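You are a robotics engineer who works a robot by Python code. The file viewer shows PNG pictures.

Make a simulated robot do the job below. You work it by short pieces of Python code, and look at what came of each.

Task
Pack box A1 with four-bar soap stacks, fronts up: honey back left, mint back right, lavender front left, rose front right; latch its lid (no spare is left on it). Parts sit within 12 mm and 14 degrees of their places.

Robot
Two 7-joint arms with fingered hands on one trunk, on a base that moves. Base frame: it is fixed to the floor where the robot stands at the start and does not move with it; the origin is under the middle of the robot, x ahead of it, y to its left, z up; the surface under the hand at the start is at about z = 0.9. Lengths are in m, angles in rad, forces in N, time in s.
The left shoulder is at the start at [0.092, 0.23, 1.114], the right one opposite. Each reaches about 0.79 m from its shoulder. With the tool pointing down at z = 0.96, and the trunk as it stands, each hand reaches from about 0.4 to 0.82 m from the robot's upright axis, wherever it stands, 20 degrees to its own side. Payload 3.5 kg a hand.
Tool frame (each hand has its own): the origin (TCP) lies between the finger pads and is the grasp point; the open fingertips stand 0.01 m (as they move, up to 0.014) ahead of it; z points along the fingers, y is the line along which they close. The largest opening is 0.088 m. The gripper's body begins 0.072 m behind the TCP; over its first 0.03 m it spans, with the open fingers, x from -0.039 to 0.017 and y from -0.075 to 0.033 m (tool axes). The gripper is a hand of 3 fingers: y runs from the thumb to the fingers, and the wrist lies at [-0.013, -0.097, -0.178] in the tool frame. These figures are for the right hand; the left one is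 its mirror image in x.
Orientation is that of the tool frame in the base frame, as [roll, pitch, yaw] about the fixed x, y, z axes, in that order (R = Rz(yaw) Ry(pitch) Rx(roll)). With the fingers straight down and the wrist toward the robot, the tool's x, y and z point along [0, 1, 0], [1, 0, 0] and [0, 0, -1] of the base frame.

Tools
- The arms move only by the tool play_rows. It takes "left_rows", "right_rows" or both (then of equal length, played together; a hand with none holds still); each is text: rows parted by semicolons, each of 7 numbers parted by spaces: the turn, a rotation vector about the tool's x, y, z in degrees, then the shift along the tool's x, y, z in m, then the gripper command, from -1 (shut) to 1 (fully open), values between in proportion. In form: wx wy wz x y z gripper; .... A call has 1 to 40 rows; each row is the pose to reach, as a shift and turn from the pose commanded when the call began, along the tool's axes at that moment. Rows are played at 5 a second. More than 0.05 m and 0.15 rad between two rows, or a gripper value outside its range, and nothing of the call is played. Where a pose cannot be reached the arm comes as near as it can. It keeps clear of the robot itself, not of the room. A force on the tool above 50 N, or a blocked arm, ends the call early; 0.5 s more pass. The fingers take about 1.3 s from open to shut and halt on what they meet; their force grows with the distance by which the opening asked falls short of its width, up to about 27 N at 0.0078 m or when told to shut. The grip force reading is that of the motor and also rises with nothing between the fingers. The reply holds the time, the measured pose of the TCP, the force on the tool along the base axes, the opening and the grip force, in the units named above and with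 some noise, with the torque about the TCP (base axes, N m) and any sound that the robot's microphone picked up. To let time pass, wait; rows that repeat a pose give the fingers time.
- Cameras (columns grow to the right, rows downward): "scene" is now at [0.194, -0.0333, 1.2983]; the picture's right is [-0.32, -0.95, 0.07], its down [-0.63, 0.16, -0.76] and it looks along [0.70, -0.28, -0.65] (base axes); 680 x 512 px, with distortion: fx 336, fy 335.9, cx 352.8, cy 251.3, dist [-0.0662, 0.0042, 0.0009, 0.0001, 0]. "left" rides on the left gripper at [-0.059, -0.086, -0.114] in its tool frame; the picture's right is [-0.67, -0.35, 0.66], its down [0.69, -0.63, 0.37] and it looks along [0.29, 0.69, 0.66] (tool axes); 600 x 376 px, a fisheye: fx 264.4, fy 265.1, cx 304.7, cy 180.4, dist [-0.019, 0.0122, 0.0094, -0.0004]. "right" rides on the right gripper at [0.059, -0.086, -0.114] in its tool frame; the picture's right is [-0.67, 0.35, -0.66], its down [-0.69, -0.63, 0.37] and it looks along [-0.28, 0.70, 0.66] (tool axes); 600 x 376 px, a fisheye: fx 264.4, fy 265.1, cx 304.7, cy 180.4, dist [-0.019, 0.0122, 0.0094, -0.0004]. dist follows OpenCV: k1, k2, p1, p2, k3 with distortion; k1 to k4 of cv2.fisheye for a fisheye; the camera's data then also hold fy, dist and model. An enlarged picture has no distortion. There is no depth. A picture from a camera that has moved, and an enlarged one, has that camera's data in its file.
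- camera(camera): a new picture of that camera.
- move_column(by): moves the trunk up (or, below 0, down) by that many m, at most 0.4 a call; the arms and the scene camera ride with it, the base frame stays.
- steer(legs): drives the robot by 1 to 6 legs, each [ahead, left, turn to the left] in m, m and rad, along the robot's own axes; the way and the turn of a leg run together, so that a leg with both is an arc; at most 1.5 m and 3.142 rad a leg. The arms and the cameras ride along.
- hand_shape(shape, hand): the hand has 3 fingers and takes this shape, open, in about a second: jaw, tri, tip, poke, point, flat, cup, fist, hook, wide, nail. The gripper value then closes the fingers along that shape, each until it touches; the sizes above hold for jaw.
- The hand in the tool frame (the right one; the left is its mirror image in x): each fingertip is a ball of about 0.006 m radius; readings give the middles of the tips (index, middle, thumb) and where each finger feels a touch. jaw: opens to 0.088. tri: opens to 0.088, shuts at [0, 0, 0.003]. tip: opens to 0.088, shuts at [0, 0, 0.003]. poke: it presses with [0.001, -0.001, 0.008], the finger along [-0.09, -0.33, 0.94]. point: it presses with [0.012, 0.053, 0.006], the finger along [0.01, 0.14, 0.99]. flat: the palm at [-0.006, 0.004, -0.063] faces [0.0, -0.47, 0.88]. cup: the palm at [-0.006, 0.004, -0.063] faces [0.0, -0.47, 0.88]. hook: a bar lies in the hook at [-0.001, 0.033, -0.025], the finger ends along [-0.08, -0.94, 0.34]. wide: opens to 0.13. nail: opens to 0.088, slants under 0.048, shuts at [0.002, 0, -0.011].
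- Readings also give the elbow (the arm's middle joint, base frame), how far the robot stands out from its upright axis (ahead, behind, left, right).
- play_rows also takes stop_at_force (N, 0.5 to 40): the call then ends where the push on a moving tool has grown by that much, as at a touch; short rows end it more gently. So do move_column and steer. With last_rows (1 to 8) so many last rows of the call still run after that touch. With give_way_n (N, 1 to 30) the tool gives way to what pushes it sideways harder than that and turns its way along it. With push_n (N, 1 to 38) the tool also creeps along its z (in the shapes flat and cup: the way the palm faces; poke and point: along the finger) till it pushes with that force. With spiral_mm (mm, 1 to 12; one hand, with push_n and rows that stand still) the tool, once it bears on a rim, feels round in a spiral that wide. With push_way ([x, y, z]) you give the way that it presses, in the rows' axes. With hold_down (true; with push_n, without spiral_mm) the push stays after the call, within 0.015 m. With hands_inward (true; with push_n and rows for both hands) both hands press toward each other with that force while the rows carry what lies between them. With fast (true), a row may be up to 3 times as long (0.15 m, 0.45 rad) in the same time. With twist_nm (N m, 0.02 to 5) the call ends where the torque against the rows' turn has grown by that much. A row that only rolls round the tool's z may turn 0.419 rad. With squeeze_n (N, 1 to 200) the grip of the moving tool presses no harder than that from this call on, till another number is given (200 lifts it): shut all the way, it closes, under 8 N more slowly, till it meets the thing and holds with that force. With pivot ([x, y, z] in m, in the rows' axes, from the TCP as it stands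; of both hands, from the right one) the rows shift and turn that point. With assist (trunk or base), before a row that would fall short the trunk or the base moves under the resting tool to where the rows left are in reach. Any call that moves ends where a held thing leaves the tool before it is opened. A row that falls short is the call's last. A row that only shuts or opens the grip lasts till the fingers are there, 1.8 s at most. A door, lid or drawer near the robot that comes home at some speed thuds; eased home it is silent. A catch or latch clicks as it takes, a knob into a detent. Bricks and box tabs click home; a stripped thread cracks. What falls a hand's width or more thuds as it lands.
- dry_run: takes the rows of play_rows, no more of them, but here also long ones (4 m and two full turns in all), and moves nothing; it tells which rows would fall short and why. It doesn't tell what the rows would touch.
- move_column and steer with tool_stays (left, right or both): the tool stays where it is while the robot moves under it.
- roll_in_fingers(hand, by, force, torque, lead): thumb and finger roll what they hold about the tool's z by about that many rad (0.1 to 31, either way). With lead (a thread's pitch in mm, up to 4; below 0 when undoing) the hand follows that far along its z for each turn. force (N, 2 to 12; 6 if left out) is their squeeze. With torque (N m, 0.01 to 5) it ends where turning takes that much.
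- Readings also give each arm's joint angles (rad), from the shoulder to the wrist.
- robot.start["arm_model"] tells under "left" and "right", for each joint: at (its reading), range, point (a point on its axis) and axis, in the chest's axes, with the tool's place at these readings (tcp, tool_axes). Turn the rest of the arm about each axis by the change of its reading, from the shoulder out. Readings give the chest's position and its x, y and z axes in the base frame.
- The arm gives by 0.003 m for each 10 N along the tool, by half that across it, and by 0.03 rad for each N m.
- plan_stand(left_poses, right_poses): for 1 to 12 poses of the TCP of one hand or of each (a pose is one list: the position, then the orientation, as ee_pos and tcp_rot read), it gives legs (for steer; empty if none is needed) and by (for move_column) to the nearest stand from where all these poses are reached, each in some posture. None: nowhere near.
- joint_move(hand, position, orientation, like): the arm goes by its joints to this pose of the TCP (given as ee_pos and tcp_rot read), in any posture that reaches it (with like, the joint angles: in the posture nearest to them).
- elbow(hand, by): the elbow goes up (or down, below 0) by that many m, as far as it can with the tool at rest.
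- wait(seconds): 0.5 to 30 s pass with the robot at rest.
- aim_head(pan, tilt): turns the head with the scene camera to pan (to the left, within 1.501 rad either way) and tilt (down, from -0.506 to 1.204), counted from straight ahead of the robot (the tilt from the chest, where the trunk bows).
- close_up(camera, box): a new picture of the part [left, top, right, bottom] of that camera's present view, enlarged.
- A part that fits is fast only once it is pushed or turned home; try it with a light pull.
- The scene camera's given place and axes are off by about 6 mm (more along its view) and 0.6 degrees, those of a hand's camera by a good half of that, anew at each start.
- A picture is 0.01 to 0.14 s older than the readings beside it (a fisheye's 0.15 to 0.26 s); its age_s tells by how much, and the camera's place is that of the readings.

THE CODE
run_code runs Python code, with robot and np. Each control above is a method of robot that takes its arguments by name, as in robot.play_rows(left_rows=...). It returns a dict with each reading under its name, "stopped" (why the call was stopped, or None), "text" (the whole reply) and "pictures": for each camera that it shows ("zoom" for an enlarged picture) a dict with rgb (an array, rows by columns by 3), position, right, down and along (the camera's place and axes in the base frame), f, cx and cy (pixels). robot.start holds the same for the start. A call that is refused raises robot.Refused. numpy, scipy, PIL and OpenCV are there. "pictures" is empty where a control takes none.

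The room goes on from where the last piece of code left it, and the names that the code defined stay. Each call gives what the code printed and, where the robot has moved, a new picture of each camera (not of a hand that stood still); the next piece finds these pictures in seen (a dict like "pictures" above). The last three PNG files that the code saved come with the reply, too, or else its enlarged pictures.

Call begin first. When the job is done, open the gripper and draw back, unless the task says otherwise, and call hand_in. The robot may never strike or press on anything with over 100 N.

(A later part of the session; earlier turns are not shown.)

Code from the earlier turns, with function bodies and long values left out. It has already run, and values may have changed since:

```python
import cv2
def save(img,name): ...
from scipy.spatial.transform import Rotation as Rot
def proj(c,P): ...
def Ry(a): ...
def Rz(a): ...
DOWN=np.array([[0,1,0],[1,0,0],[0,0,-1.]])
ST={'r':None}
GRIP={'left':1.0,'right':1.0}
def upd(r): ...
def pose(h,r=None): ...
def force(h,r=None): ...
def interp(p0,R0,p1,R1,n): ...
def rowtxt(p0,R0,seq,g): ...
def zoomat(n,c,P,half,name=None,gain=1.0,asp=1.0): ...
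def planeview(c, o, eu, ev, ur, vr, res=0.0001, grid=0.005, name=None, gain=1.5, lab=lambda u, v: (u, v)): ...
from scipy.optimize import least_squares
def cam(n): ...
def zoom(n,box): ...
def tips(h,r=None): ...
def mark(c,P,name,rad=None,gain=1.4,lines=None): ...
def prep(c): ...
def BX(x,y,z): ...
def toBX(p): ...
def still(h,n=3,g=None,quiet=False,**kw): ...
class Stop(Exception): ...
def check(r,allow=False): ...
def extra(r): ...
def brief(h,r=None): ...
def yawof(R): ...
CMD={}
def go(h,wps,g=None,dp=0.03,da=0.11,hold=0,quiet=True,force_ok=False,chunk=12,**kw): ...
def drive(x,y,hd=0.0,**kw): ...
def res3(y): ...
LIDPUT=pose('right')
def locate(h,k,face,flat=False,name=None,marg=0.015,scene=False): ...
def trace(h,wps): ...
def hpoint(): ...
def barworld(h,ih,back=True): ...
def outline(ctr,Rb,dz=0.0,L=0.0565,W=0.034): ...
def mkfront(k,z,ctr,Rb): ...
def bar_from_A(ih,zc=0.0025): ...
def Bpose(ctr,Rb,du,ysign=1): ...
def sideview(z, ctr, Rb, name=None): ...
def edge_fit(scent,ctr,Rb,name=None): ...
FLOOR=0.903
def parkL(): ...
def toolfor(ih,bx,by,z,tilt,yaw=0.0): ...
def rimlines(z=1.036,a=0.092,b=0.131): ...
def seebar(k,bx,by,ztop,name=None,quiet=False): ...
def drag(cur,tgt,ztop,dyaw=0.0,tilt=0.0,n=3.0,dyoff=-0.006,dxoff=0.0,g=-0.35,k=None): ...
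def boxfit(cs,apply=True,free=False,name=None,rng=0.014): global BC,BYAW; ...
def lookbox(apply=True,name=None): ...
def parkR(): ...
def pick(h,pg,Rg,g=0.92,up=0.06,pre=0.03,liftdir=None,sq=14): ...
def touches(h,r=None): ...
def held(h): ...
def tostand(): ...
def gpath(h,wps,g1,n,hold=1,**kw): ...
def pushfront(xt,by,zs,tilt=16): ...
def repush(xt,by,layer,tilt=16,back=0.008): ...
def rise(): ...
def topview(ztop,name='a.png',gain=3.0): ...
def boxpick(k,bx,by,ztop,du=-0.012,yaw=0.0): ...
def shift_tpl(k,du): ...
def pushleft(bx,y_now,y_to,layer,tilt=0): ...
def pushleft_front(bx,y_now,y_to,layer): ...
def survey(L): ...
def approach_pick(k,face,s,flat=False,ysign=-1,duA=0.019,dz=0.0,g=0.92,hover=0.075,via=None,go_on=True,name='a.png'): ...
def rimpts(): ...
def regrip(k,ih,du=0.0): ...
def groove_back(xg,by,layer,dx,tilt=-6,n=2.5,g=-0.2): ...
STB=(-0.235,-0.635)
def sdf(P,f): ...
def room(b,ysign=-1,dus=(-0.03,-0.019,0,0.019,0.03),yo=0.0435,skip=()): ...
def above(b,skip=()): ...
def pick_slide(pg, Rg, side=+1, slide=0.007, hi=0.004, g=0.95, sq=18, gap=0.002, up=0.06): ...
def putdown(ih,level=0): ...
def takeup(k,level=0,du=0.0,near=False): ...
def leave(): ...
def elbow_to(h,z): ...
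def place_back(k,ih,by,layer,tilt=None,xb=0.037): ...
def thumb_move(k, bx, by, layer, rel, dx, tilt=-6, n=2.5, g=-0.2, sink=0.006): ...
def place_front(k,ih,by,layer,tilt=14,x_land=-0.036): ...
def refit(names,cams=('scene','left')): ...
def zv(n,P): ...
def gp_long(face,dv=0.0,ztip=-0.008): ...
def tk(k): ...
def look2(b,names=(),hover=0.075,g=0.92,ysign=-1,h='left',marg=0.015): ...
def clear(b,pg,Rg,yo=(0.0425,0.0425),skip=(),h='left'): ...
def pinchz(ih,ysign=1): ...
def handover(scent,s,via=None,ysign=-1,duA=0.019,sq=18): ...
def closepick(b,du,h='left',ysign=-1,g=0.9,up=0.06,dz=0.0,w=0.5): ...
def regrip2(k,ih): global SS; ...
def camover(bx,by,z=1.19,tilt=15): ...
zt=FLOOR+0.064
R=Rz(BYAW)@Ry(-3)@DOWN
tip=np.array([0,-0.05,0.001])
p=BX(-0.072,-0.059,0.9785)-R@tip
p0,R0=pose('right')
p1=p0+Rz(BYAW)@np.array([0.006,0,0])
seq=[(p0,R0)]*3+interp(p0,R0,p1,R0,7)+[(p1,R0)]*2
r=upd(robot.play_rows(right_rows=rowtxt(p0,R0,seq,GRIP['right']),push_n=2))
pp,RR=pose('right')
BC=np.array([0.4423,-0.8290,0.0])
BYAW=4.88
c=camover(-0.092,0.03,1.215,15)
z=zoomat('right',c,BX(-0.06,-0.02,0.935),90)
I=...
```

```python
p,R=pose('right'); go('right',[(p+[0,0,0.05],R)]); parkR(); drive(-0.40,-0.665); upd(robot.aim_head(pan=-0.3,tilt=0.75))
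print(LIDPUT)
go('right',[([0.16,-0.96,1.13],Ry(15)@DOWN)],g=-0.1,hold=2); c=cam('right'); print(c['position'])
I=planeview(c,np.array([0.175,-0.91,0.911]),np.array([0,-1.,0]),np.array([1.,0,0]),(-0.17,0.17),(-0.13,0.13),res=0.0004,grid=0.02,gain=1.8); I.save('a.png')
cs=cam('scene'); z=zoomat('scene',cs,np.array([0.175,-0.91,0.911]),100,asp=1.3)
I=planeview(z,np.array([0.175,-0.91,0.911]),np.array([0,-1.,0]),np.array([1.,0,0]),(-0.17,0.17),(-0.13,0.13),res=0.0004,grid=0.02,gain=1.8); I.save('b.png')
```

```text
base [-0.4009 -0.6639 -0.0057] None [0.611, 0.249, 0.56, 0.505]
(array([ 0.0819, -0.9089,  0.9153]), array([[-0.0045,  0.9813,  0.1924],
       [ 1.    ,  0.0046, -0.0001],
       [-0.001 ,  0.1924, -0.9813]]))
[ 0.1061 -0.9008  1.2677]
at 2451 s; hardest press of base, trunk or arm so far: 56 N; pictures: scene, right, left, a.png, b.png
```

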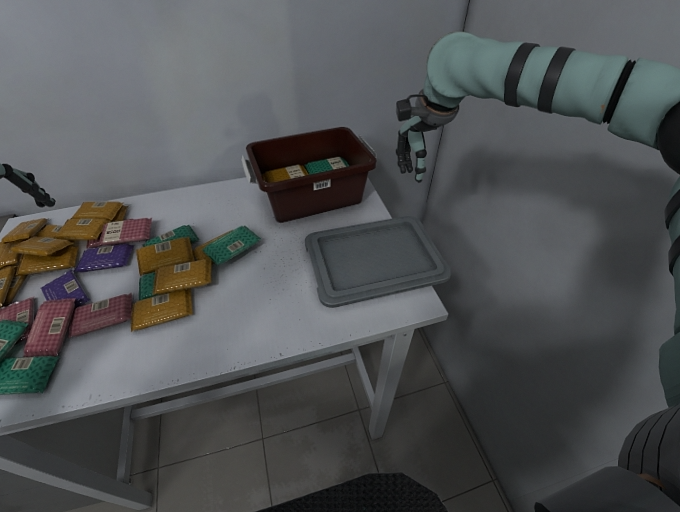

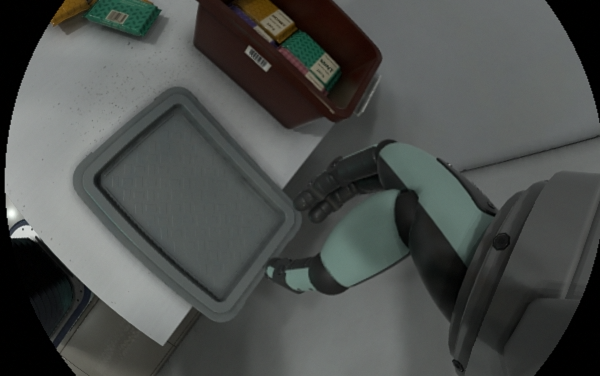

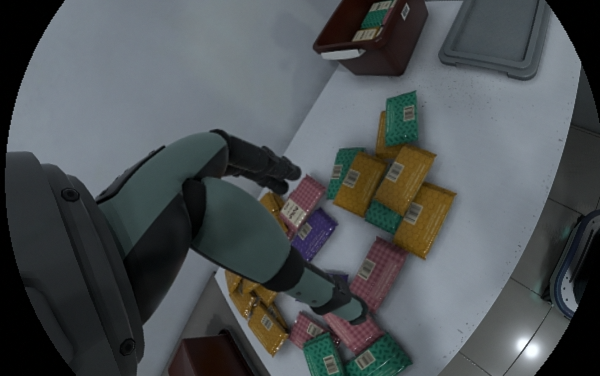

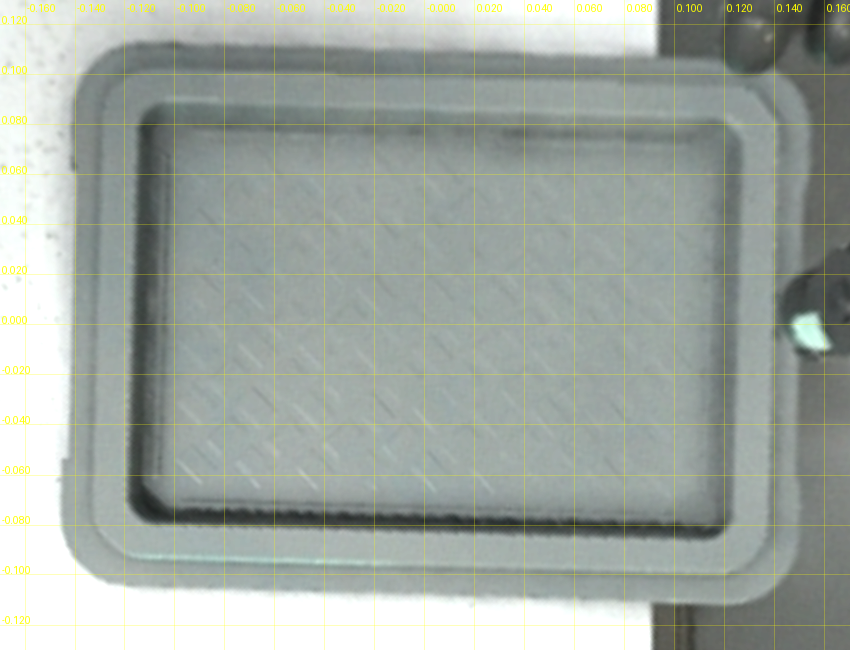

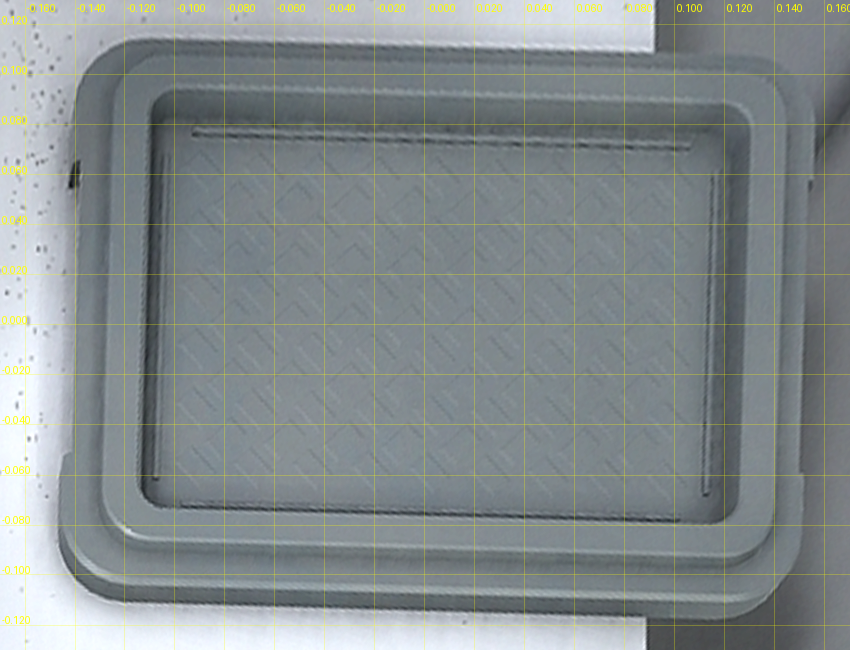

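```python
def rrect(a,b,r,step=0.006,corners=False):
    P=[];N=[]
    for s in (1,-1):
        for t in np.arange(-b+r+0.002,b-r,step): P.append((s*a,t)); N.append((s,0))
        for t in np.arange(-a+r+0.002,a-r,step): P.append((t,s*b)); N.append((0,s))
    return np.array(P),np.array(N,float)
LD=[0.083,0.119]
def lidfit(cs,p,R,rng=0.005,flat=True,free=False,name=None,quiet=False):
    # p: centre of the ridge's top plane; the ridge's inner edge is the feature (darker inside, lighter on top)
    p=np.array(p,float); dims=np.array(LD)
    for it,rg in enumerate((rng,0.003)):
        P,N=rrect(*dims,0.016); ts=np.arange(-rg-0.001,rg+0.001,0.0002); obs=[]; shown=[]
        for c in cs:
            g=c['rgb'].astype(np.float32).mean(-1); Q=P[:,None,:]+N[:,None,:]*ts[None,:,None]; T=np.stack([-N[:,1],N[:,0]],1); pr=0
            for o in (-0.002,-0.001,0,0.001,0.002):
                W=p+np.concatenate([Q+o*T[:,None,:],np.zeros(Q.shape[:2]+(1,))],-1)@R.T; uv=proj(c,W).astype(np.float32); pr=pr+cv2.remap(g,uv[...,0],uv[...,1],cv2.INTER_LINEAR)/5
            W=p+np.concatenate([Q,np.zeros(Q.shape[:2]+(1,))],-1)@R.T; uv=proj(c,W).astype(np.float32)
            m=cv2.remap(prep(c)[1],uv[...,0],uv[...,1],cv2.INTER_NEAREST).min(1)>0; gr=cv2.GaussianBlur(np.gradient(np.log(pr+5),axis=1),(11,1),2.0)
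            for i in np.where(m)[0]:
                j=gr[i].argmax()
                if 5<=j<len(ts)-5 and gr[i,j]>0.006: d=W[i,j]-c['position']; obs.append((N[i],c['position'],d/np.linalg.norm(d))); 
                if c is cs[0] and 5<=j<len(ts)-5 and gr[i,j]>0.006: shown.append(W[i,j])
        Nn=np.array([o[0] for o in obs]); C=np.array([o[1] for o in obs]); D=np.array([o[2] for o in obs])
        def f(x):
            RR=R@Rot.from_rotvec(x[3:6]).as_matrix(); c_=(C-p-x[:3])@RR; d_=D@RR; q=c_[:,:2]-d_[:,:2]*(c_[:,2]/d_[:,2])[:,None]
            e=(q*Nn).sum(1)-np.abs(Nn)@(dims+x[6:8])
            return np.r_[e/0.0004,x[:2]/0.02,x[2]/(1e-5 if flat else 0.006),x[3:5]/(1e-4 if flat else 0.08),x[5]/0.1,x[6:8]/(0.01 if free else 1e-6)]
        s=least_squares(f,np.zeros(8),loss='soft_l1',x_scale=[.001]*3+[.01]*3+[.001]*2); s=least_squares(f,s.x,loss='cauchy',x_scale=[.001]*3+[.01]*3+[.001]*2)
        p=p+s.x[:3]; R=R@Rot.from_rotvec(s.x[3:6]).as_matrix(); dims=dims+s.x[6:8]
    if not quiet: print('lid',p.round(4),'yaw %.2f'%yawof(R),'n',R[:,2].round(3),'dims',dims.round(4),'pts x+-',(Nn[:,0]>0.5).sum(),(Nn[:,0]<-0.5).sum(),'y+-',(Nn[:,1]>0.5).sum(),(Nn[:,1]<-0.5).sum(),'med %.2f mm'%(np.median(np.abs(s.fun[:len(Nn)]))*0.4))
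    if name: mark(cs[0],np.array(shown),name,rad=0.0005,gain=1.8)
    return p,R,dims
c=cam('right'); L=lidfit([c],[0.1758,-0.9142,0.9177],Rz(-1.6),free=True,name='a.png')
for i in range(3): lidfit([cam('right')],L[0],L[1],free=True)
```

```text
lid [ 0.1755 -0.9139  0.9177] yaw -1.68 n [-0. -0.  1.] dims [0.0822 0.1184] pts x+- 34 34 y+- 22 20 med 0.02 mm
lid [ 0.1755 -0.9139  0.9177] yaw -1.66 n [ 0. -0.  1.] dims [0.0822 0.1184] pts x+- 34 34 y+- 22 20 med 0.06 mm
lid [ 0.1755 -0.9139  0.9177] yaw -1.67 n [-0. -0.  1.] dims [0.0822 0.1184] pts x+- 34 34 y+- 22 20 med 0.02 mm
lid [ 0.1755 -0.9139  0.9177] yaw -1.67 n [-0. -0.  1.] dims [0.0822 0.1184] pts x+- 34 34 y+- 22 20 med 0.03 mm
at 2451 s; hardest press of base, trunk or arm so far: 56 N; pictures: a.png
```

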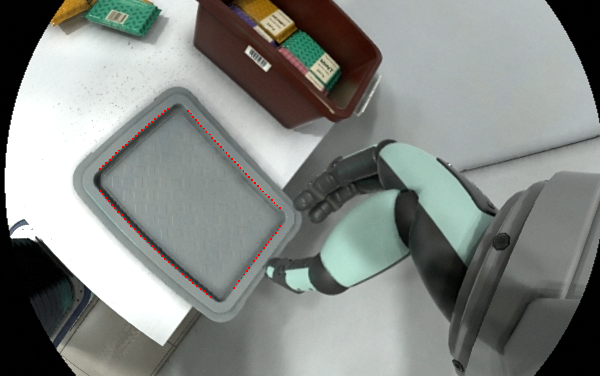

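```python
LD=[0.0822,0.1184]; lp,lR=L[0],L[1]
Rg=lR@Ry(-11)@DOWN; pg=lp+lR@np.array([-0.0945,0.0015,0]); pg[2]=0.9152
go('right',[(pg+[0.02,0,0.12],Rg),(pg+[0,0,0.03],Rg)],g=-0.2,hold=3); brief('right')
L2=lidfit([cam('right')],lp,lR); pg=L2[0]+L2[1]@np.array([-0.0945,0.0015,0]); pg[2]=0.9152; Rg=Rz(yawof(L2[1]))@Ry(-11)@DOWN
r=go('right',[(pg,Rg)],dp=0.003,stop_at_force=2.5); print((pose('right')[0]-pg).round(4),r['stopped'] is not None,touches('right'))
if pose('right')[0][2]-pg[2]<0.003:
    r=still('right',3,g=-1,squeeze_n=20)
    L3_=lidfit([cam('right')],L2[0],L2[1],name='a.png')
```

```text
right p [ 0.0827 -0.9077  0.9454] z [ 0.19 -0.01 -0.98] y [ 0.98 -0.03  0.19] F [-0.1  0.4 -0.6] open 0.0348 gf 0.1 q [ 1.2   1.21 -1.63  2.07  0.61 -1.18  2.06] elb [-0.17 -1.14  1.25] 
lid [ 0.1742 -0.9148  0.9177] yaw -1.47 n [ 0. -0.  1.] dims [0.0822 0.1184] pts x+- 11 22 y+- 22 2 med 0.15 mm
[0.0001 0.001  0.0003] True [None, None, [0.0032, -0.0268, 0.0097]]
right p [ 0.0809 -0.9091  0.9141] z [ 0.19 -0.01 -0.98] y [ 0.98 -0.03  0.19] F [-0.6  0.5  1.5] open 0.0217 gf 20.0 q [ 1.13  1.16 -1.62  2.02  0.52 -1.16  2.08] elb [-0.17 -1.13  1.22] 
  > right_touch: [[0.0052, 0.0136, 0.004], [-0.01, 0.0139, 0.0027], [0.0001, -0.0151, 0.0031]]
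lid [ 0.1744 -0.9148  0.9177] yaw -1.69 n [ 0. -0.  1.] dims [0.0822 0.1184] pts x+- 4 20 y+- 22 3 med 0.20 mm
at 2458 s; hardest press of base, trunk or arm so far: 56 N; pictures: scene, right, a.png
```

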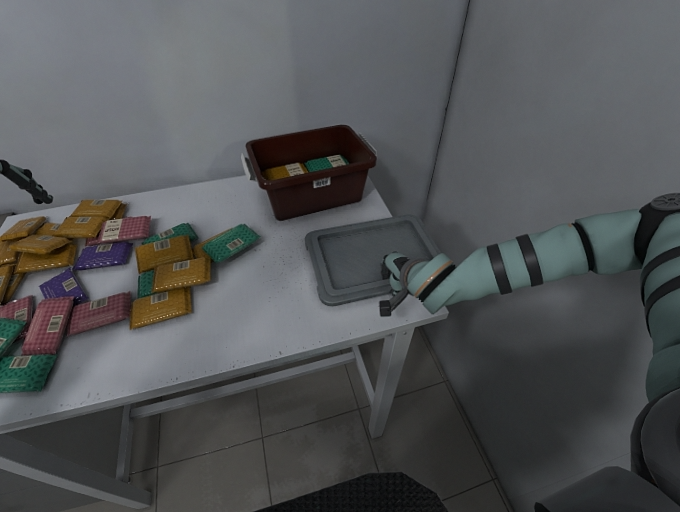

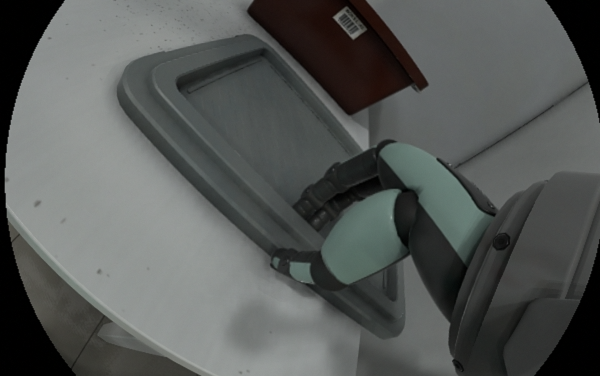

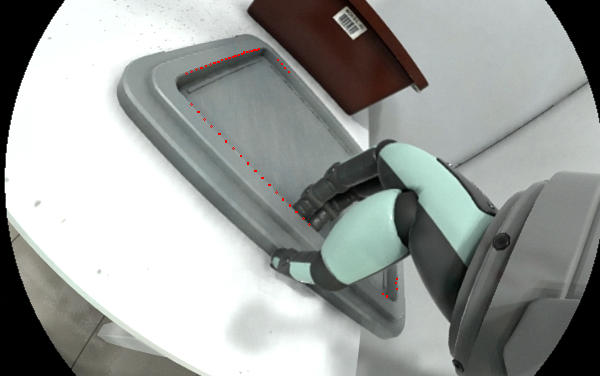

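```python
p,R=pose('right'); LREL=(R.T@(L3_[0]-p),R.T@L3_[1]); img0=cam('right')['rgb'].copy(); print(LREL[0])
r=go('right',[(p+[0,0,0.03],Rg)],dp=0.005,hold=2,quiet=False)
p,R=pose('right'); c=cam('right'); L4_=lidfit([c],p+R@LREL[0],R@LREL[1],flat=False,rng=0.007,name='a.png'); print('expected',(p+R@LREL[0]).round(4))
save(np.clip(np.stack([img0.mean(-1),c['rgb'].mean(-1),c['rgb'].mean(-1)],-1)*1.7,0,255),'b.png')
```

```text
[-0.0029  0.0926  0.0145]
right p [ 0.0808 -0.9087  0.9447] z [ 0.19 -0.   -0.98] y [ 0.98 -0.02  0.19] F [-0.2  1.  -1. ] open 0.0217 gf 20.2 q [ 1.18  1.22 -1.6   2.08  0.61 -1.16  2.04] elb [-0.17 -1.14  1.24] 
  > right_touch: [[0.0051, 0.0141, 0.003], [-0.0105, 0.0139, 0.0034], [-0.0006, -0.0153, 0.0032]]
lid [ 0.1765 -0.9122  0.944 ] yaw -1.84 n [0.007 0.004 1.   ] dims [0.0822 0.1184] pts x+- 0 21 y+- 22 3 med 0.09 mm
expected [ 0.1744 -0.9136  0.9478]
at 2461 s; hardest press of base, trunk or arm so far: 56 N; pictures: scene, right, a.png, b.png
```

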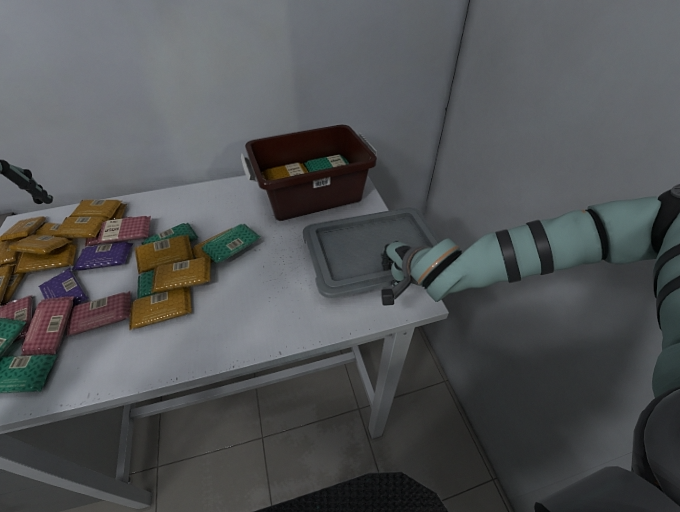

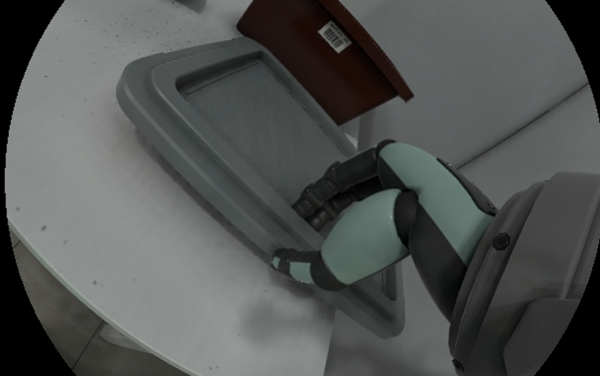

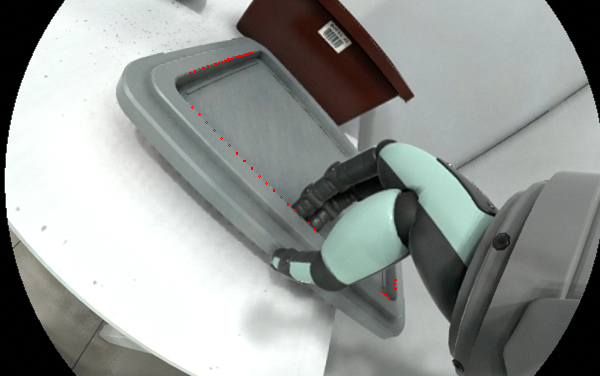

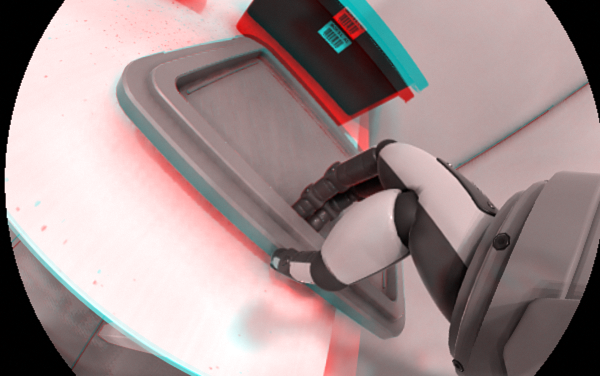

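```python
p,R=pose('right'); go('right',[(p+[0.03,0.02,0.06],Rg),([0.17,-0.85,1.10],Rz(BYAW)@Ry(-12.4)@DOWN)],dp=0.012,da=0.05,hold=1); brief('right')
drive(-0.29,-0.66); upd(robot.aim_head(pan=-0.2,tilt=0.55))
Rn=Rz(BYAW)@LREL[1].T; PS=BX(0,0,1.0444)-Rn@LREL[0]; RS=Rz(BYAW)@Ry(-1.4)@LREL[1].T; print(toBX(PS))
go('right',[(PS+[0,0,0.058],RS),(PS+[0,0,0.022],RS)],dp=0.012,da=0.05,hold=2); brief('right')
c=cam('scene'); z=zoomat('scene',c,BX(0,0,1.03),75,name='a.png',asp=1.4,gain=1.5)
```

```text
right p [ 0.169  -0.8507  1.1008] z [ 0.22  0.01 -0.98] y [0.97 0.08 0.22] F [-5.4 -1.   0.8] open 0.0184 gf 20.2 q [ 1.59  1.14 -1.54  1.87  1.14 -1.1   1.63] elb [-0.14 -1.1   1.32] 
base [-0.3063 -0.6633 -0.0127] stopped in leg 1: the force on the tool passed its limit at 56 N (the readings are from after the stop); the commanded pose is now the measured one [0.593, 0.233, 0.559, 0.501]
  > right_touch: [-, -, [0.0011, -0.0298, 0.0055]]
left p [ 0.1849 -0.3938  1.2031] z [ 0.  0. -1.] y [ 0.94 -0.34 -0.  ] F [-0.5  0.1 -0.3] open 0.0864 gf 0.1 q [ 1.04  1.24 -0.44  1.87  1.91 -1.78  0.99] elb [-0.09 -0.18  1.24] STOP stopped in leg 1: the force on the tool passed its limit at 56 N (the readings are from af
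right p [ 0.2404 -0.8407  1.1088] z [ 0.17  0.02 -0.99] y [0.98 0.09 0.17] F [-21.3  -0.5   5.8] open 0.0224 gf 10.7 q [ 1.63  1.15 -1.54  1.91  1.25 -1.13  1.61] elb [-0.05 -1.09  1.33] STOP stopped in leg 1: the force on the tool passed its limit at 56 N (the readings are from af
  > right_touch: [-, -, [0.0011, -0.0298, 0.0055]]
Traceback (most recent call last):
  File "code176", line 2, in <module>
    drive(-0.29,-0.66); upd(robot.aim_head(pan=-0.2,tilt=0.55))
    ~~~~~^^^^^^^^^^^^^
  File "code45", line 32, in drive
    CMD.clear(); r=_drive(x,y,hd,**kw); check(r); return r
                                        ~~~~~^^^
  File "code38", line 8, in check
    extra(r); raise Stop()
              ^^^^^^^^^^^^
Stop
at 2467 s; hardest force stop 56 N; hardest press of base, trunk or arm so far: 56 N; pictures: scene, right, left
```

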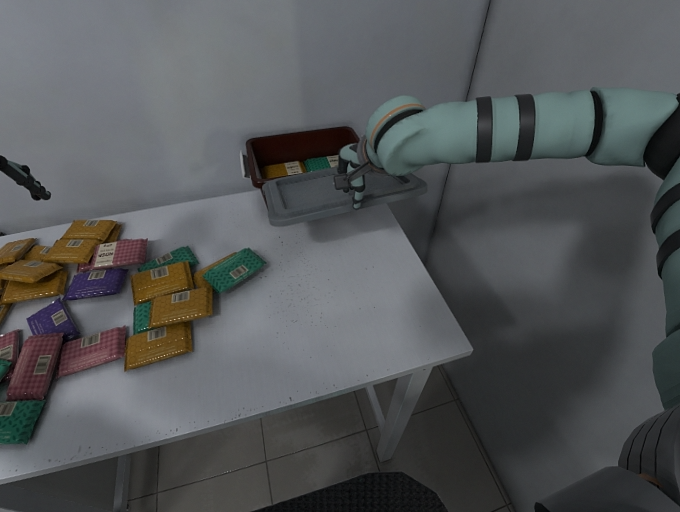

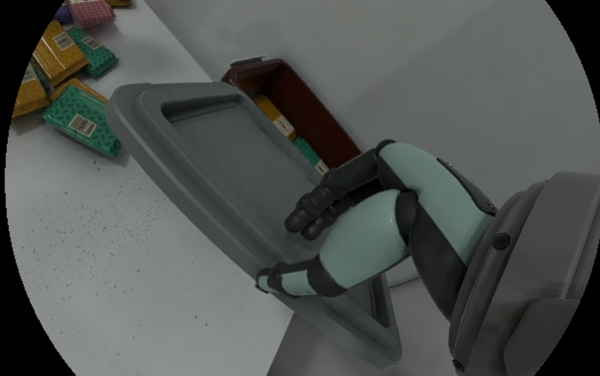

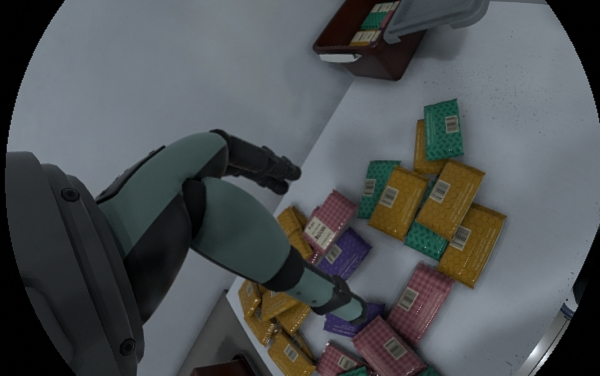

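```python
cs=cam('scene'); cl=cam('left'); cr=cam('right')
z=zoomat('scene',cs,np.array([0.42,-0.83,1.03]),75,name='a.png',asp=1.4,gain=1.6)
z=zoom('left',[300,0,500,130]); save(np.clip(z['rgb']*2.0,0,255),'b.png')
z=zoom('right',[200,130,400,330]); save(np.clip(z['rgb']*2.0,0,255),'c.png')
print(ST['r']['text'][:2500]); print(tips('right'))
```

```text
time_s: 2467.1
left_ee_pos: [0.5544, -0.1542, 1.2031]
left_tcp_rot: [-3.141, -0.002, 1.063]
left_contact_force: [-0.5, 0.2, -0.3]
left_wrist_torque: [-0.03, -0.01, 0.0]
left_opening: 0.0864
left_grasp_force: 0.1
left_shape: jaw
left_fingertips: [[-0.005, 0.0502, 0.002], [0.0086, 0.0495, 0.0031], [0.0004, -0.0501, 0.0005]]
left_joint angles: [1.045, 1.237, -0.445, 1.868, 1.913, -1.784, 0.99]
left_elbow: [0.3178, 0.1007, 1.2418]
right_ee_pos: [0.537, -0.6042, 1.1088]
right_tcp_rot: [2.972, -0.009, 1.503]
right_contact_force: [-21.1, 2.9, 5.8]
right_wrist_torque: [0.06, 0.36, -0.02]
right_opening: 0.0224
right_grasp_force: 10.7
right_shape: jaw
right_fingertips: [[0.0038, 0.0062, 0.0006], [-0.009, 0.0099, 0.0019], [0.0007, -0.0332, 0.0039]]
right_touch: [-, -, [0.0011, -0.0298, 0.0055]]
right_joint angles: [1.627, 1.154, -1.538, 1.908, 1.248, -1.129, 1.606]
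right_elbow: [0.213, -0.8085, 1.3257]
trunk travel left (down, up): [-0.321, 0.134]
robot x, y, heading: [0.0261, -0.3408, -0.175]
stands out: [0.593, 0.233, 0.559, 0.501]
chest position: [0.0046, -0.337, 1.2454]
chest axes: [[0.9847, -0.1681, -0.0461], [0.1682, 0.9857, -0.0004], [0.0456, -0.0074, 0.9989]]
head pan, tilt: [-0.298, 0.75]
hardest press of base, trunk or arm so far: 56 N
stops so far: 2, the hardest at 56 N
stopped in leg 1: the force on the tool passed its limit at 56 N (the readings are from after the stop); the commanded pose is now the measured one
[[ 0.2462 -0.8363  1.1093]
 [ 0.2513 -0.8487  1.1085]
 [ 0.2084 -0.8429  1.0994]]
at 2472 s; hardest press of base, trunk or arm so far: 56 N; pictures: a.png, b.png, c.png
```

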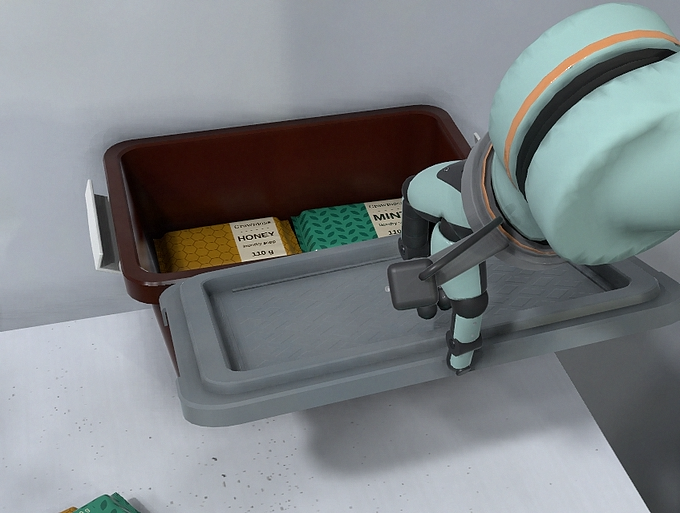

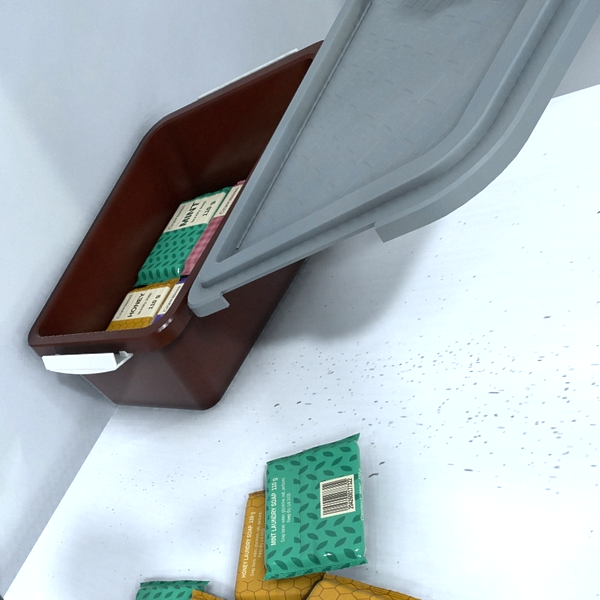

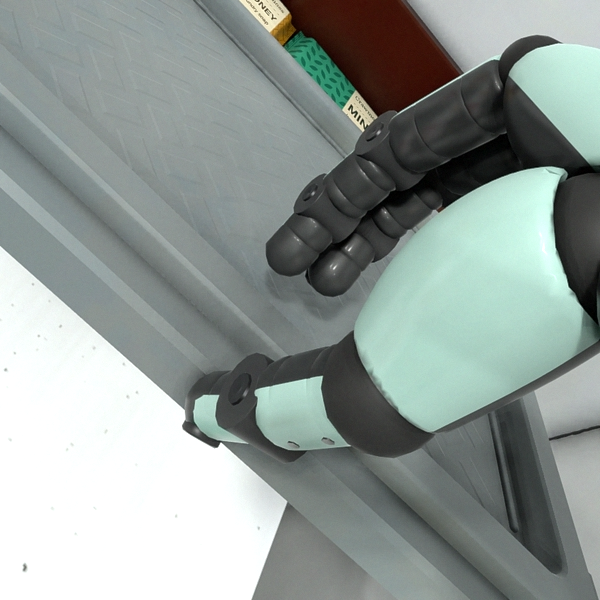

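```python
cs=cam('scene'); cl=cam('left'); cr=cam('right'); zs_=zoomat('scene',cs,np.array([0.33,-0.83,1.06]),90,asp=1.3); zl=zoom('left',[330,0,520,120]); zl['name']='left'
best=None
for tl in (17,20,23):
    for yw in (0,4):
        Rl=Rz(yw)@Ry(tl); p0=np.array([0.212,-0.843,1.097])+Rl@np.array([0.108,-0.003,0.011])
        try: print(tl,yw,end=' '); Lx=lidfit([cr,zs_],p0,Rl,rng=0.009,flat=False)
        except Exception as e: print('fail',e)
def drawlid(c,p,R,name):
    P,N=rrect(*LD,0.016,step=0.01); P2,_=rrect(0.108,0.150,0.03,step=0.01)
    W=np.r_[p+np.c_[P,np.zeros(len(P))]@R.T,p+np.c_[P2,np.full(len(P2),-0.0069)]@R.T]; mark(c,W,name,rad=0.0005,gain=1.6)
drawlid(zs_,Lx[0],Lx[1],'a.png'); drawlid(cr,Lx[0],Lx[1],'b.png'); drawlid(zl,Lx[0],Lx[1],'c.png')
```

```text
17 0 lid [ 0.324  -0.8443  1.0733] yaw -0.58 n [0.291 0.003 0.957] dims [0.0822 0.1184] pts x+- 10 12 y+- 44 17 med 0.67 mm
17 4 lid [ 0.3252 -0.8401  1.0701] yaw 5.17 n [0.294 0.01  0.956] dims [0.0822 0.1184] pts x+- 5 14 y+- 26 20 med 1.09 mm
20 0 lid [ 0.3169 -0.8428  1.0721] yaw 3.28 n [ 0.342 -0.002  0.94 ] dims [0.0822 0.1184] pts x+- 13 8 y+- 39 17 med 0.80 mm
20 4 lid [ 0.3161 -0.8411  1.0725] yaw 2.94 n [0.331 0.016 0.943] dims [0.0822 0.1184] pts x+- 23 10 y+- 34 22 med 0.90 mm
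23 0 lid [ 0.3182 -0.8452  1.0655] yaw -1.66 n [ 0.39  -0.021  0.921] dims [0.0822 0.1184] pts x+- 3 0 y+- 37 15 med 0.64 mm
23 4 lid [ 0.3111 -0.8382  1.0692] yaw 6.80 n [0.391 0.005 0.921] dims [0.0822 0.1184] pts x+- 4 7 y+- 29 10 med 0.73 mm
at 2475 s; hardest press of base, trunk or arm so far: 56 N; pictures: a.png, b.png, c.png
```

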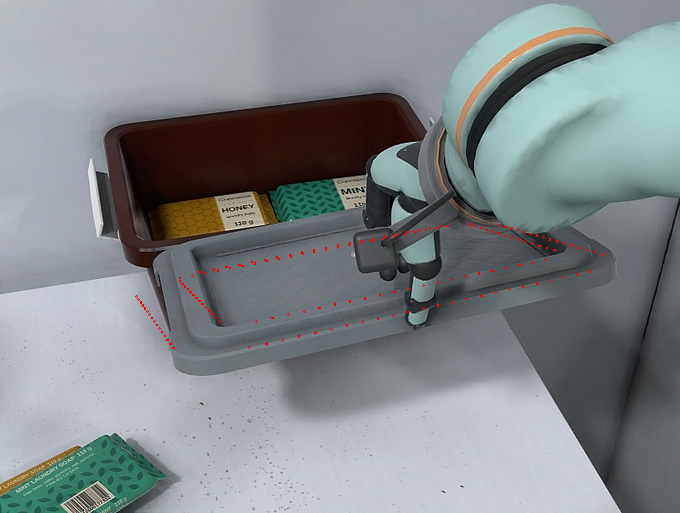

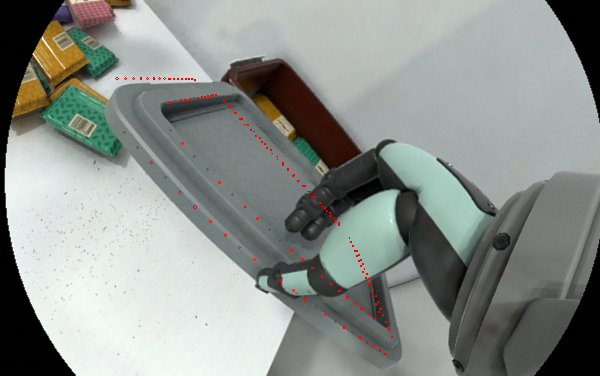

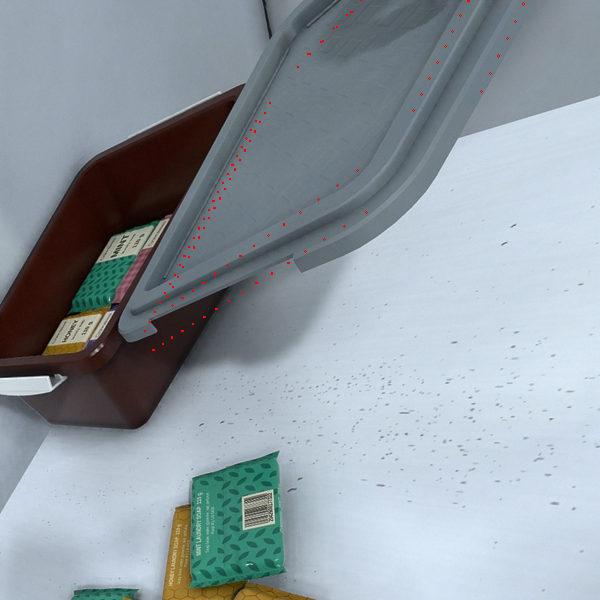

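```python
a,b_=0.0822-0.0035,0.1184-0.0035
obs=[(zs_,(190,250),(a,b_)),(zs_,(221,325),(-a,b_)),(zs_,(567,250),(-a,-b_)),(cr,(161,106),(-a,b_)),(cr,(237,96),(a,b_)),(cr,(387,326),(-a,-b_)),(zl,(150,292),(a,b_)),(zl,(290,38),(a,-b_))]
def f(x):
    R=Rot.from_rotvec(x[3:]).as_matrix(); return np.concatenate([(np.array(proj(c,x[:3]+R@np.array([*q,0])))-uv)/c['f']*300 for c,uv,q in obs])
s=least_squares(f,[0.317,-0.843,1.072,0,0.34,0],loss='soft_l1'); print(s.x,s.fun.round(1)); Rl=Rot.from_rotvec(s.x[3:]).as_matrix(); print(yawof(Rl),Rl[:,2])
Lx=lidfit([cr,zs_],s.x[:3],Rl,rng=0.004,flat=False)
drawlid(zs_,Lx[0],Lx[1],'a.png'); drawlid(cr,Lx[0],Lx[1],'b.png')
print('tips in lid frame',((tips('right')-Lx[0])@Lx[1]).round(4)); print('far skirt',Lx[0]+Lx[1]@np.array([0.108,0,-0.012]))
```

```text
[ 0.3141 -0.8425  1.0779 -0.0257  0.3107  0.014 ] [ 0.6  1.1  0.2 -0.6 -0.5  0.5 -0.5 -0.1  1.5  0.1  1.   2.3 -0.5  0.7 -0.9  0.5]
0.5911061870937162 [0.3055 0.0275 0.9518]
lid [ 0.3121 -0.8431  1.0792] yaw 1.12 n [0.307 0.035 0.951] dims [0.0822 0.1184] pts x+- 9 19 y+- 40 16 med 0.49 mm
tips in lid frame [[-0.0718  0.0078  0.0086]
 [-0.067  -0.0047  0.009 ]
 [-0.1048  0.0025 -0.0127]]
far skirt [ 0.4112 -0.8415  1.0345]
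at 2475 s; hardest press of base, trunk or arm so far: 56 N; pictures: a.png, b.png
```

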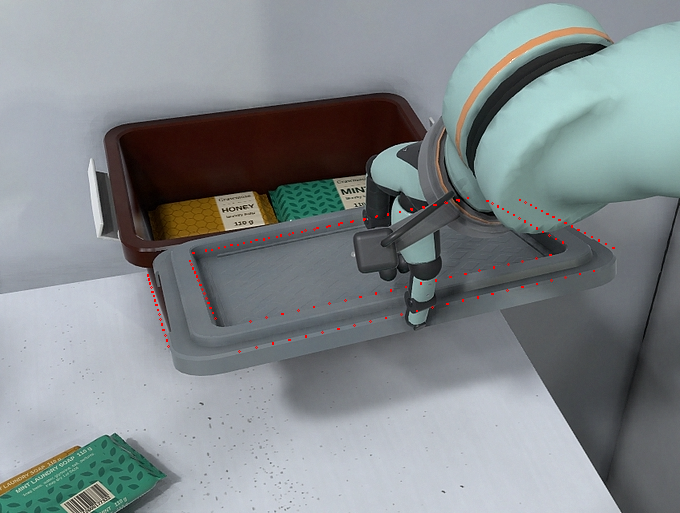

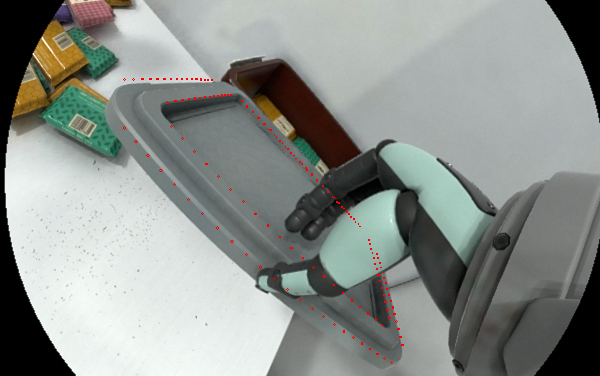

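```python
CMD.clear(); GRIP['right']=-1
def pivot_thumb(deg,back=0.0,n=6):
    p,R=pose('right'); tl=np.array(ST['r']['right_fingertips'][2]); T=p+R@tl; seq=[]
    for i in range(1,n+1):
        Ri=Ry(deg*i/n)@R; seq.append((T+np.array([-0.951,0,0.307])*back*i/n-Ri@tl,Ri))
    seq+=[seq[-1]]; rows=rowtxt(p,R,seq,GRIP['right']); t=robot.dry_run(right_rows=rows)['text']
    if 'every row is in reach' not in t: print(t); raise Stop()
    r=upd(robot.play_rows(right_rows=rows,stop_at_force=12)); CMD.clear(); brief('right'); extra(r); print(np.round(r['right_fingertips'],4).tolist()); print('tips in lid frame',((tips('right')-Lx[0])@Lx[1]).round(4).tolist())
pivot_thumb(10,0.0005)
z=zoom('right',[200,130,400,330]); save(np.clip(z['rgb']*2.0,0,255),'c.png')
```

```text
right p [ 0.2378 -0.8409  1.1038] z [-0.    0.02 -1.  ] y [ 1.    0.09 -0.  ] F [-23.8   1.    7.5] open 0.0176 gf 20.6 q [ 1.66  1.11 -1.55  1.77  1.53 -1.15  1.42] elb [-0.03 -1.08  1.33] 
  > right_touch: [[0.0066, 0.0022, 0.0046], -, [0.0006, -0.0271, 0.0041]]
[[0.0039, 0.0033, -0.0013], [-0.0091, 0.0073, 0.002], [0.0012, -0.0294, 0.0029]]
tips in lid frame [[-0.0758, 0.0076, 0.003], [-0.0699, -0.0049, 0.0007], [-0.1053, 0.003, -0.0111]]
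at 2479 s; hardest press of base, trunk or arm so far: 56 N; pictures: scene, right, c.png
```

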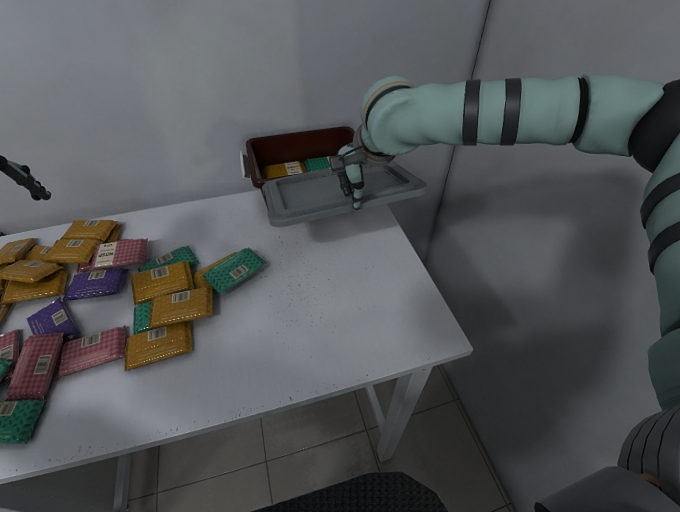

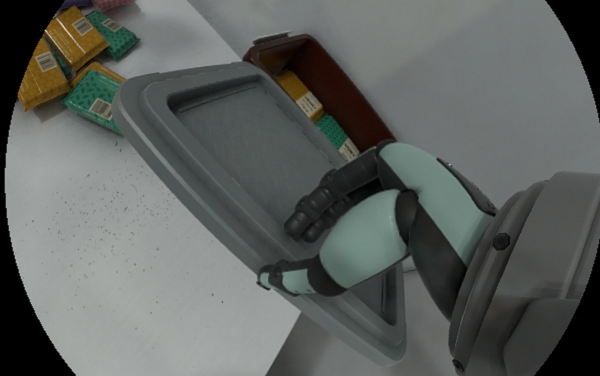

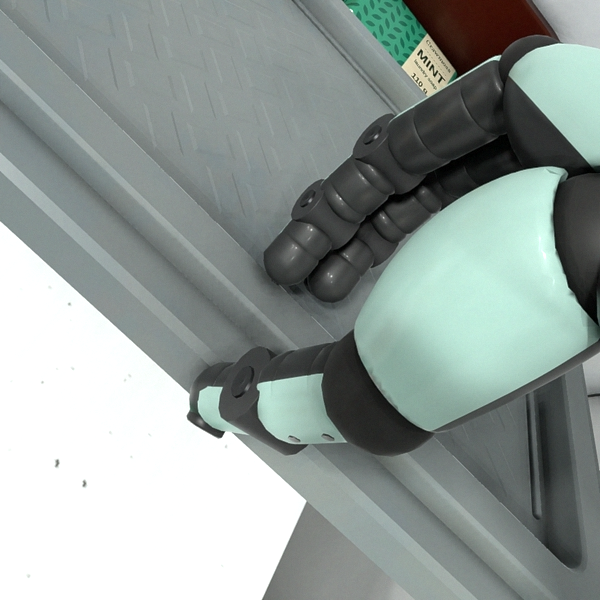

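```python
r=still('right',3,g=-0.62); print(np.round(r['right_fingertips'],4).tolist()); print('tips in lid frame',((tips('right')-Lx[0])@Lx[1]).round(4).tolist())
z=zoom('right',[200,130,400,330]); save(np.clip(z['rgb']*2.0,0,255),'c.png')
```

```text
right p [ 0.242  -0.8396  1.1034] z [-0.01  0.03 -1.  ] y [ 1.    0.09 -0.01] F [-6.4 -0.4  2.2] open 0.0335 gf 0.1 q [ 1.67  1.11 -1.55  1.78  1.54 -1.15  1.42] elb [-0.04 -1.08  1.33] 
  > right_touch: [-, -, [0.001, -0.0307, 0.0049]]
[[0.0049, 0.0043, 0.0001], [-0.0083, 0.007, -0.0009], [0.0018, -0.0353, 0.0029]]
tips in lid frame [[-0.0704, 0.0099, 0.003], [-0.0671, -0.0031, 0.0043], [-0.1069, 0.0044, -0.0118]]
at 2482 s; hardest press of base, trunk or arm so far: 56 N; pictures: scene, right, left, c.png
```

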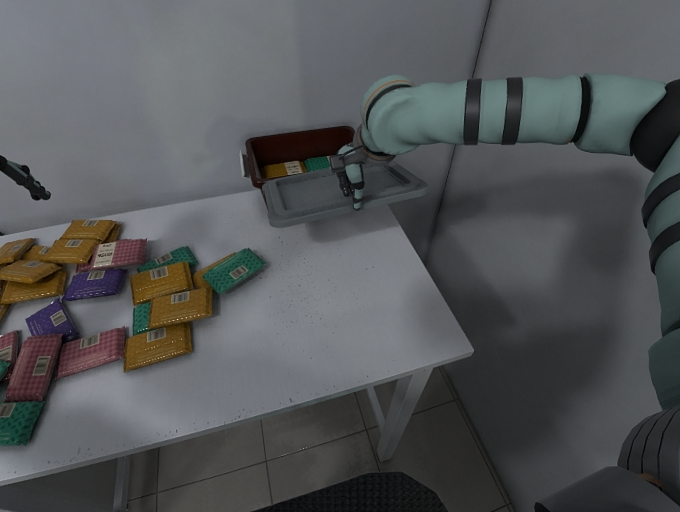

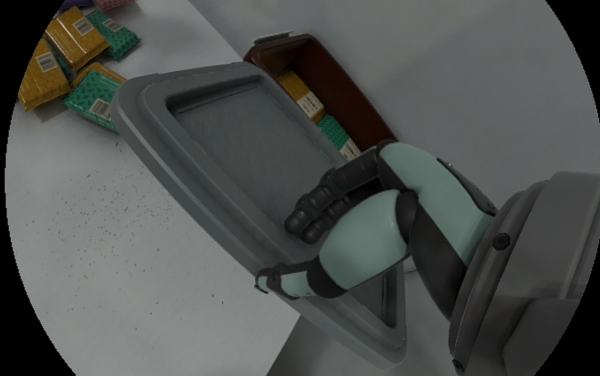

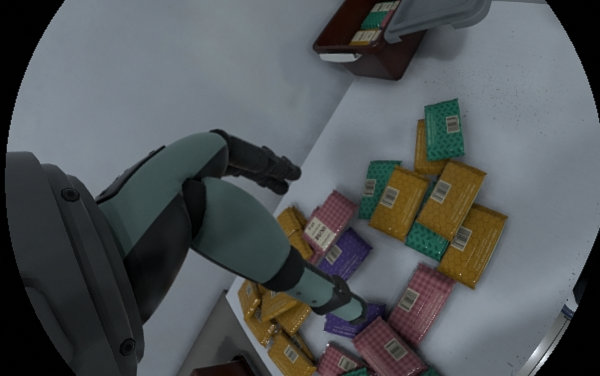

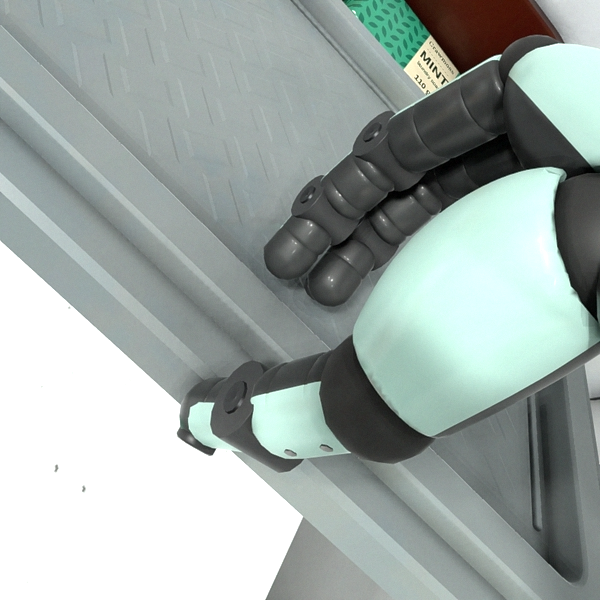

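```python
pivot_thumb(11,-0.001)
z=zoom('right',[200,130,400,330]); save(np.clip(z['rgb']*2.0,0,255),'c.png')
```

```text
right p [ 0.2377 -0.8391  1.1051] z [-0.02  0.03 -1.  ] y [ 1.    0.09 -0.02] F [-14.9  -0.2   4.5] open 0.0158 gf 19.9 q [ 1.67  1.11 -1.55  1.78  1.56 -1.16  1.41] elb [-0.04 -1.08  1.34] STOP stopped in row 2 (right hand): the held thing left the tool; the commanded pose is now the
  > right_touch: [[0.0054, 0.002, 0.0063], [-0.0091, 0.0013, 0.004], [0.0011, -0.0268, 0.0041]]
[[0.0041, 0.0038, 0.0007], [-0.009, 0.0058, 0.0004], [0.0013, -0.0287, 0.0029]]
tips in lid frame [[-0.0751, 0.0097, 0.0025], [-0.0723, -0.0032, 0.0029], [-0.1053, 0.005, -0.0092]]
at 2483 s; hardest press of base, trunk or arm so far: 56 N; pictures: scene, right, c.png
```

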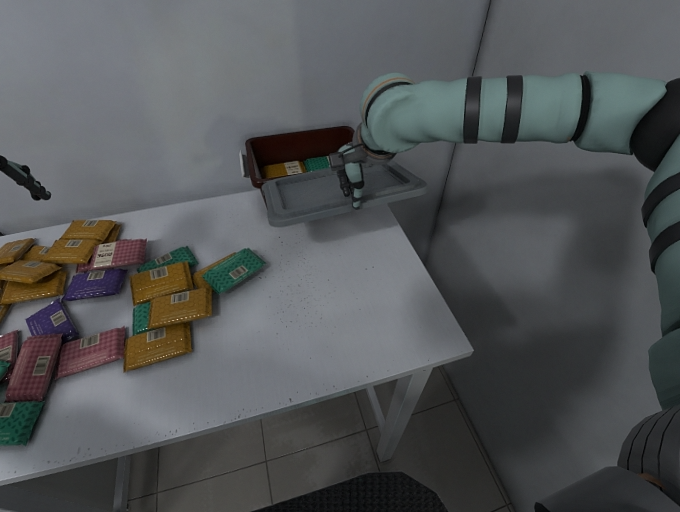

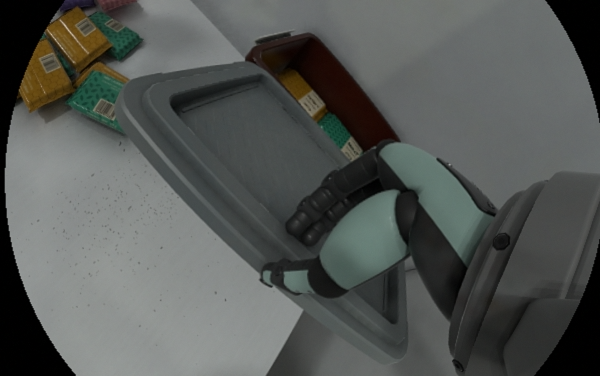

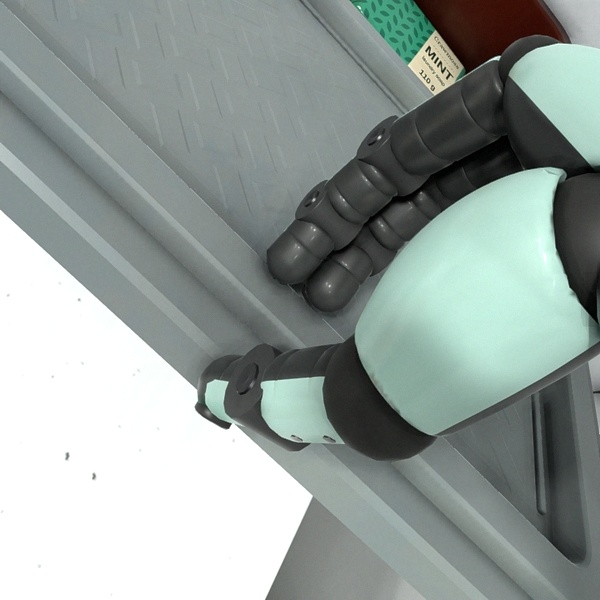

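```python
p,R=pose('right'); GRIP['right']=-0.33
seq=[(p+np.array([0.951,0,-0.307])*0.001,R)]*5
r=upd(robot.play_rows(right_rows=rowtxt(p,R,seq,GRIP['right']))); CMD.clear(); brief('right'); extra(r); print(np.round(r['right_fingertips'],4).tolist()); print('tips in lid frame',((tips('right')-Lx[0])@Lx[1]).round(4).tolist())
```

```text
right p [ 0.2394 -0.8373  1.1031] z [-0.02  0.03 -1.  ] y [ 1.    0.09 -0.02] F [-13.8   1.4   3.4] open 0.0355 gf 0.2 q [ 1.67  1.1  -1.55  1.77  1.56 -1.16  1.42] elb [-0.04 -1.08  1.33] 
  > right_touch: [-, -, [-0.0005, -0.0265, 0.0043]]
[[0.0046, 0.0198, 0.0035], [-0.0085, 0.0208, 0.0023], [0.0, -0.0311, 0.0032]]
tips in lid frame [[-0.0569, 0.0132, 0.0032], [-0.0553, 0.0002, 0.0041], [-0.1052, 0.0053, -0.0116]]
at 2485 s; hardest press of base, trunk or arm so far: 56 N; pictures: scene, right
```

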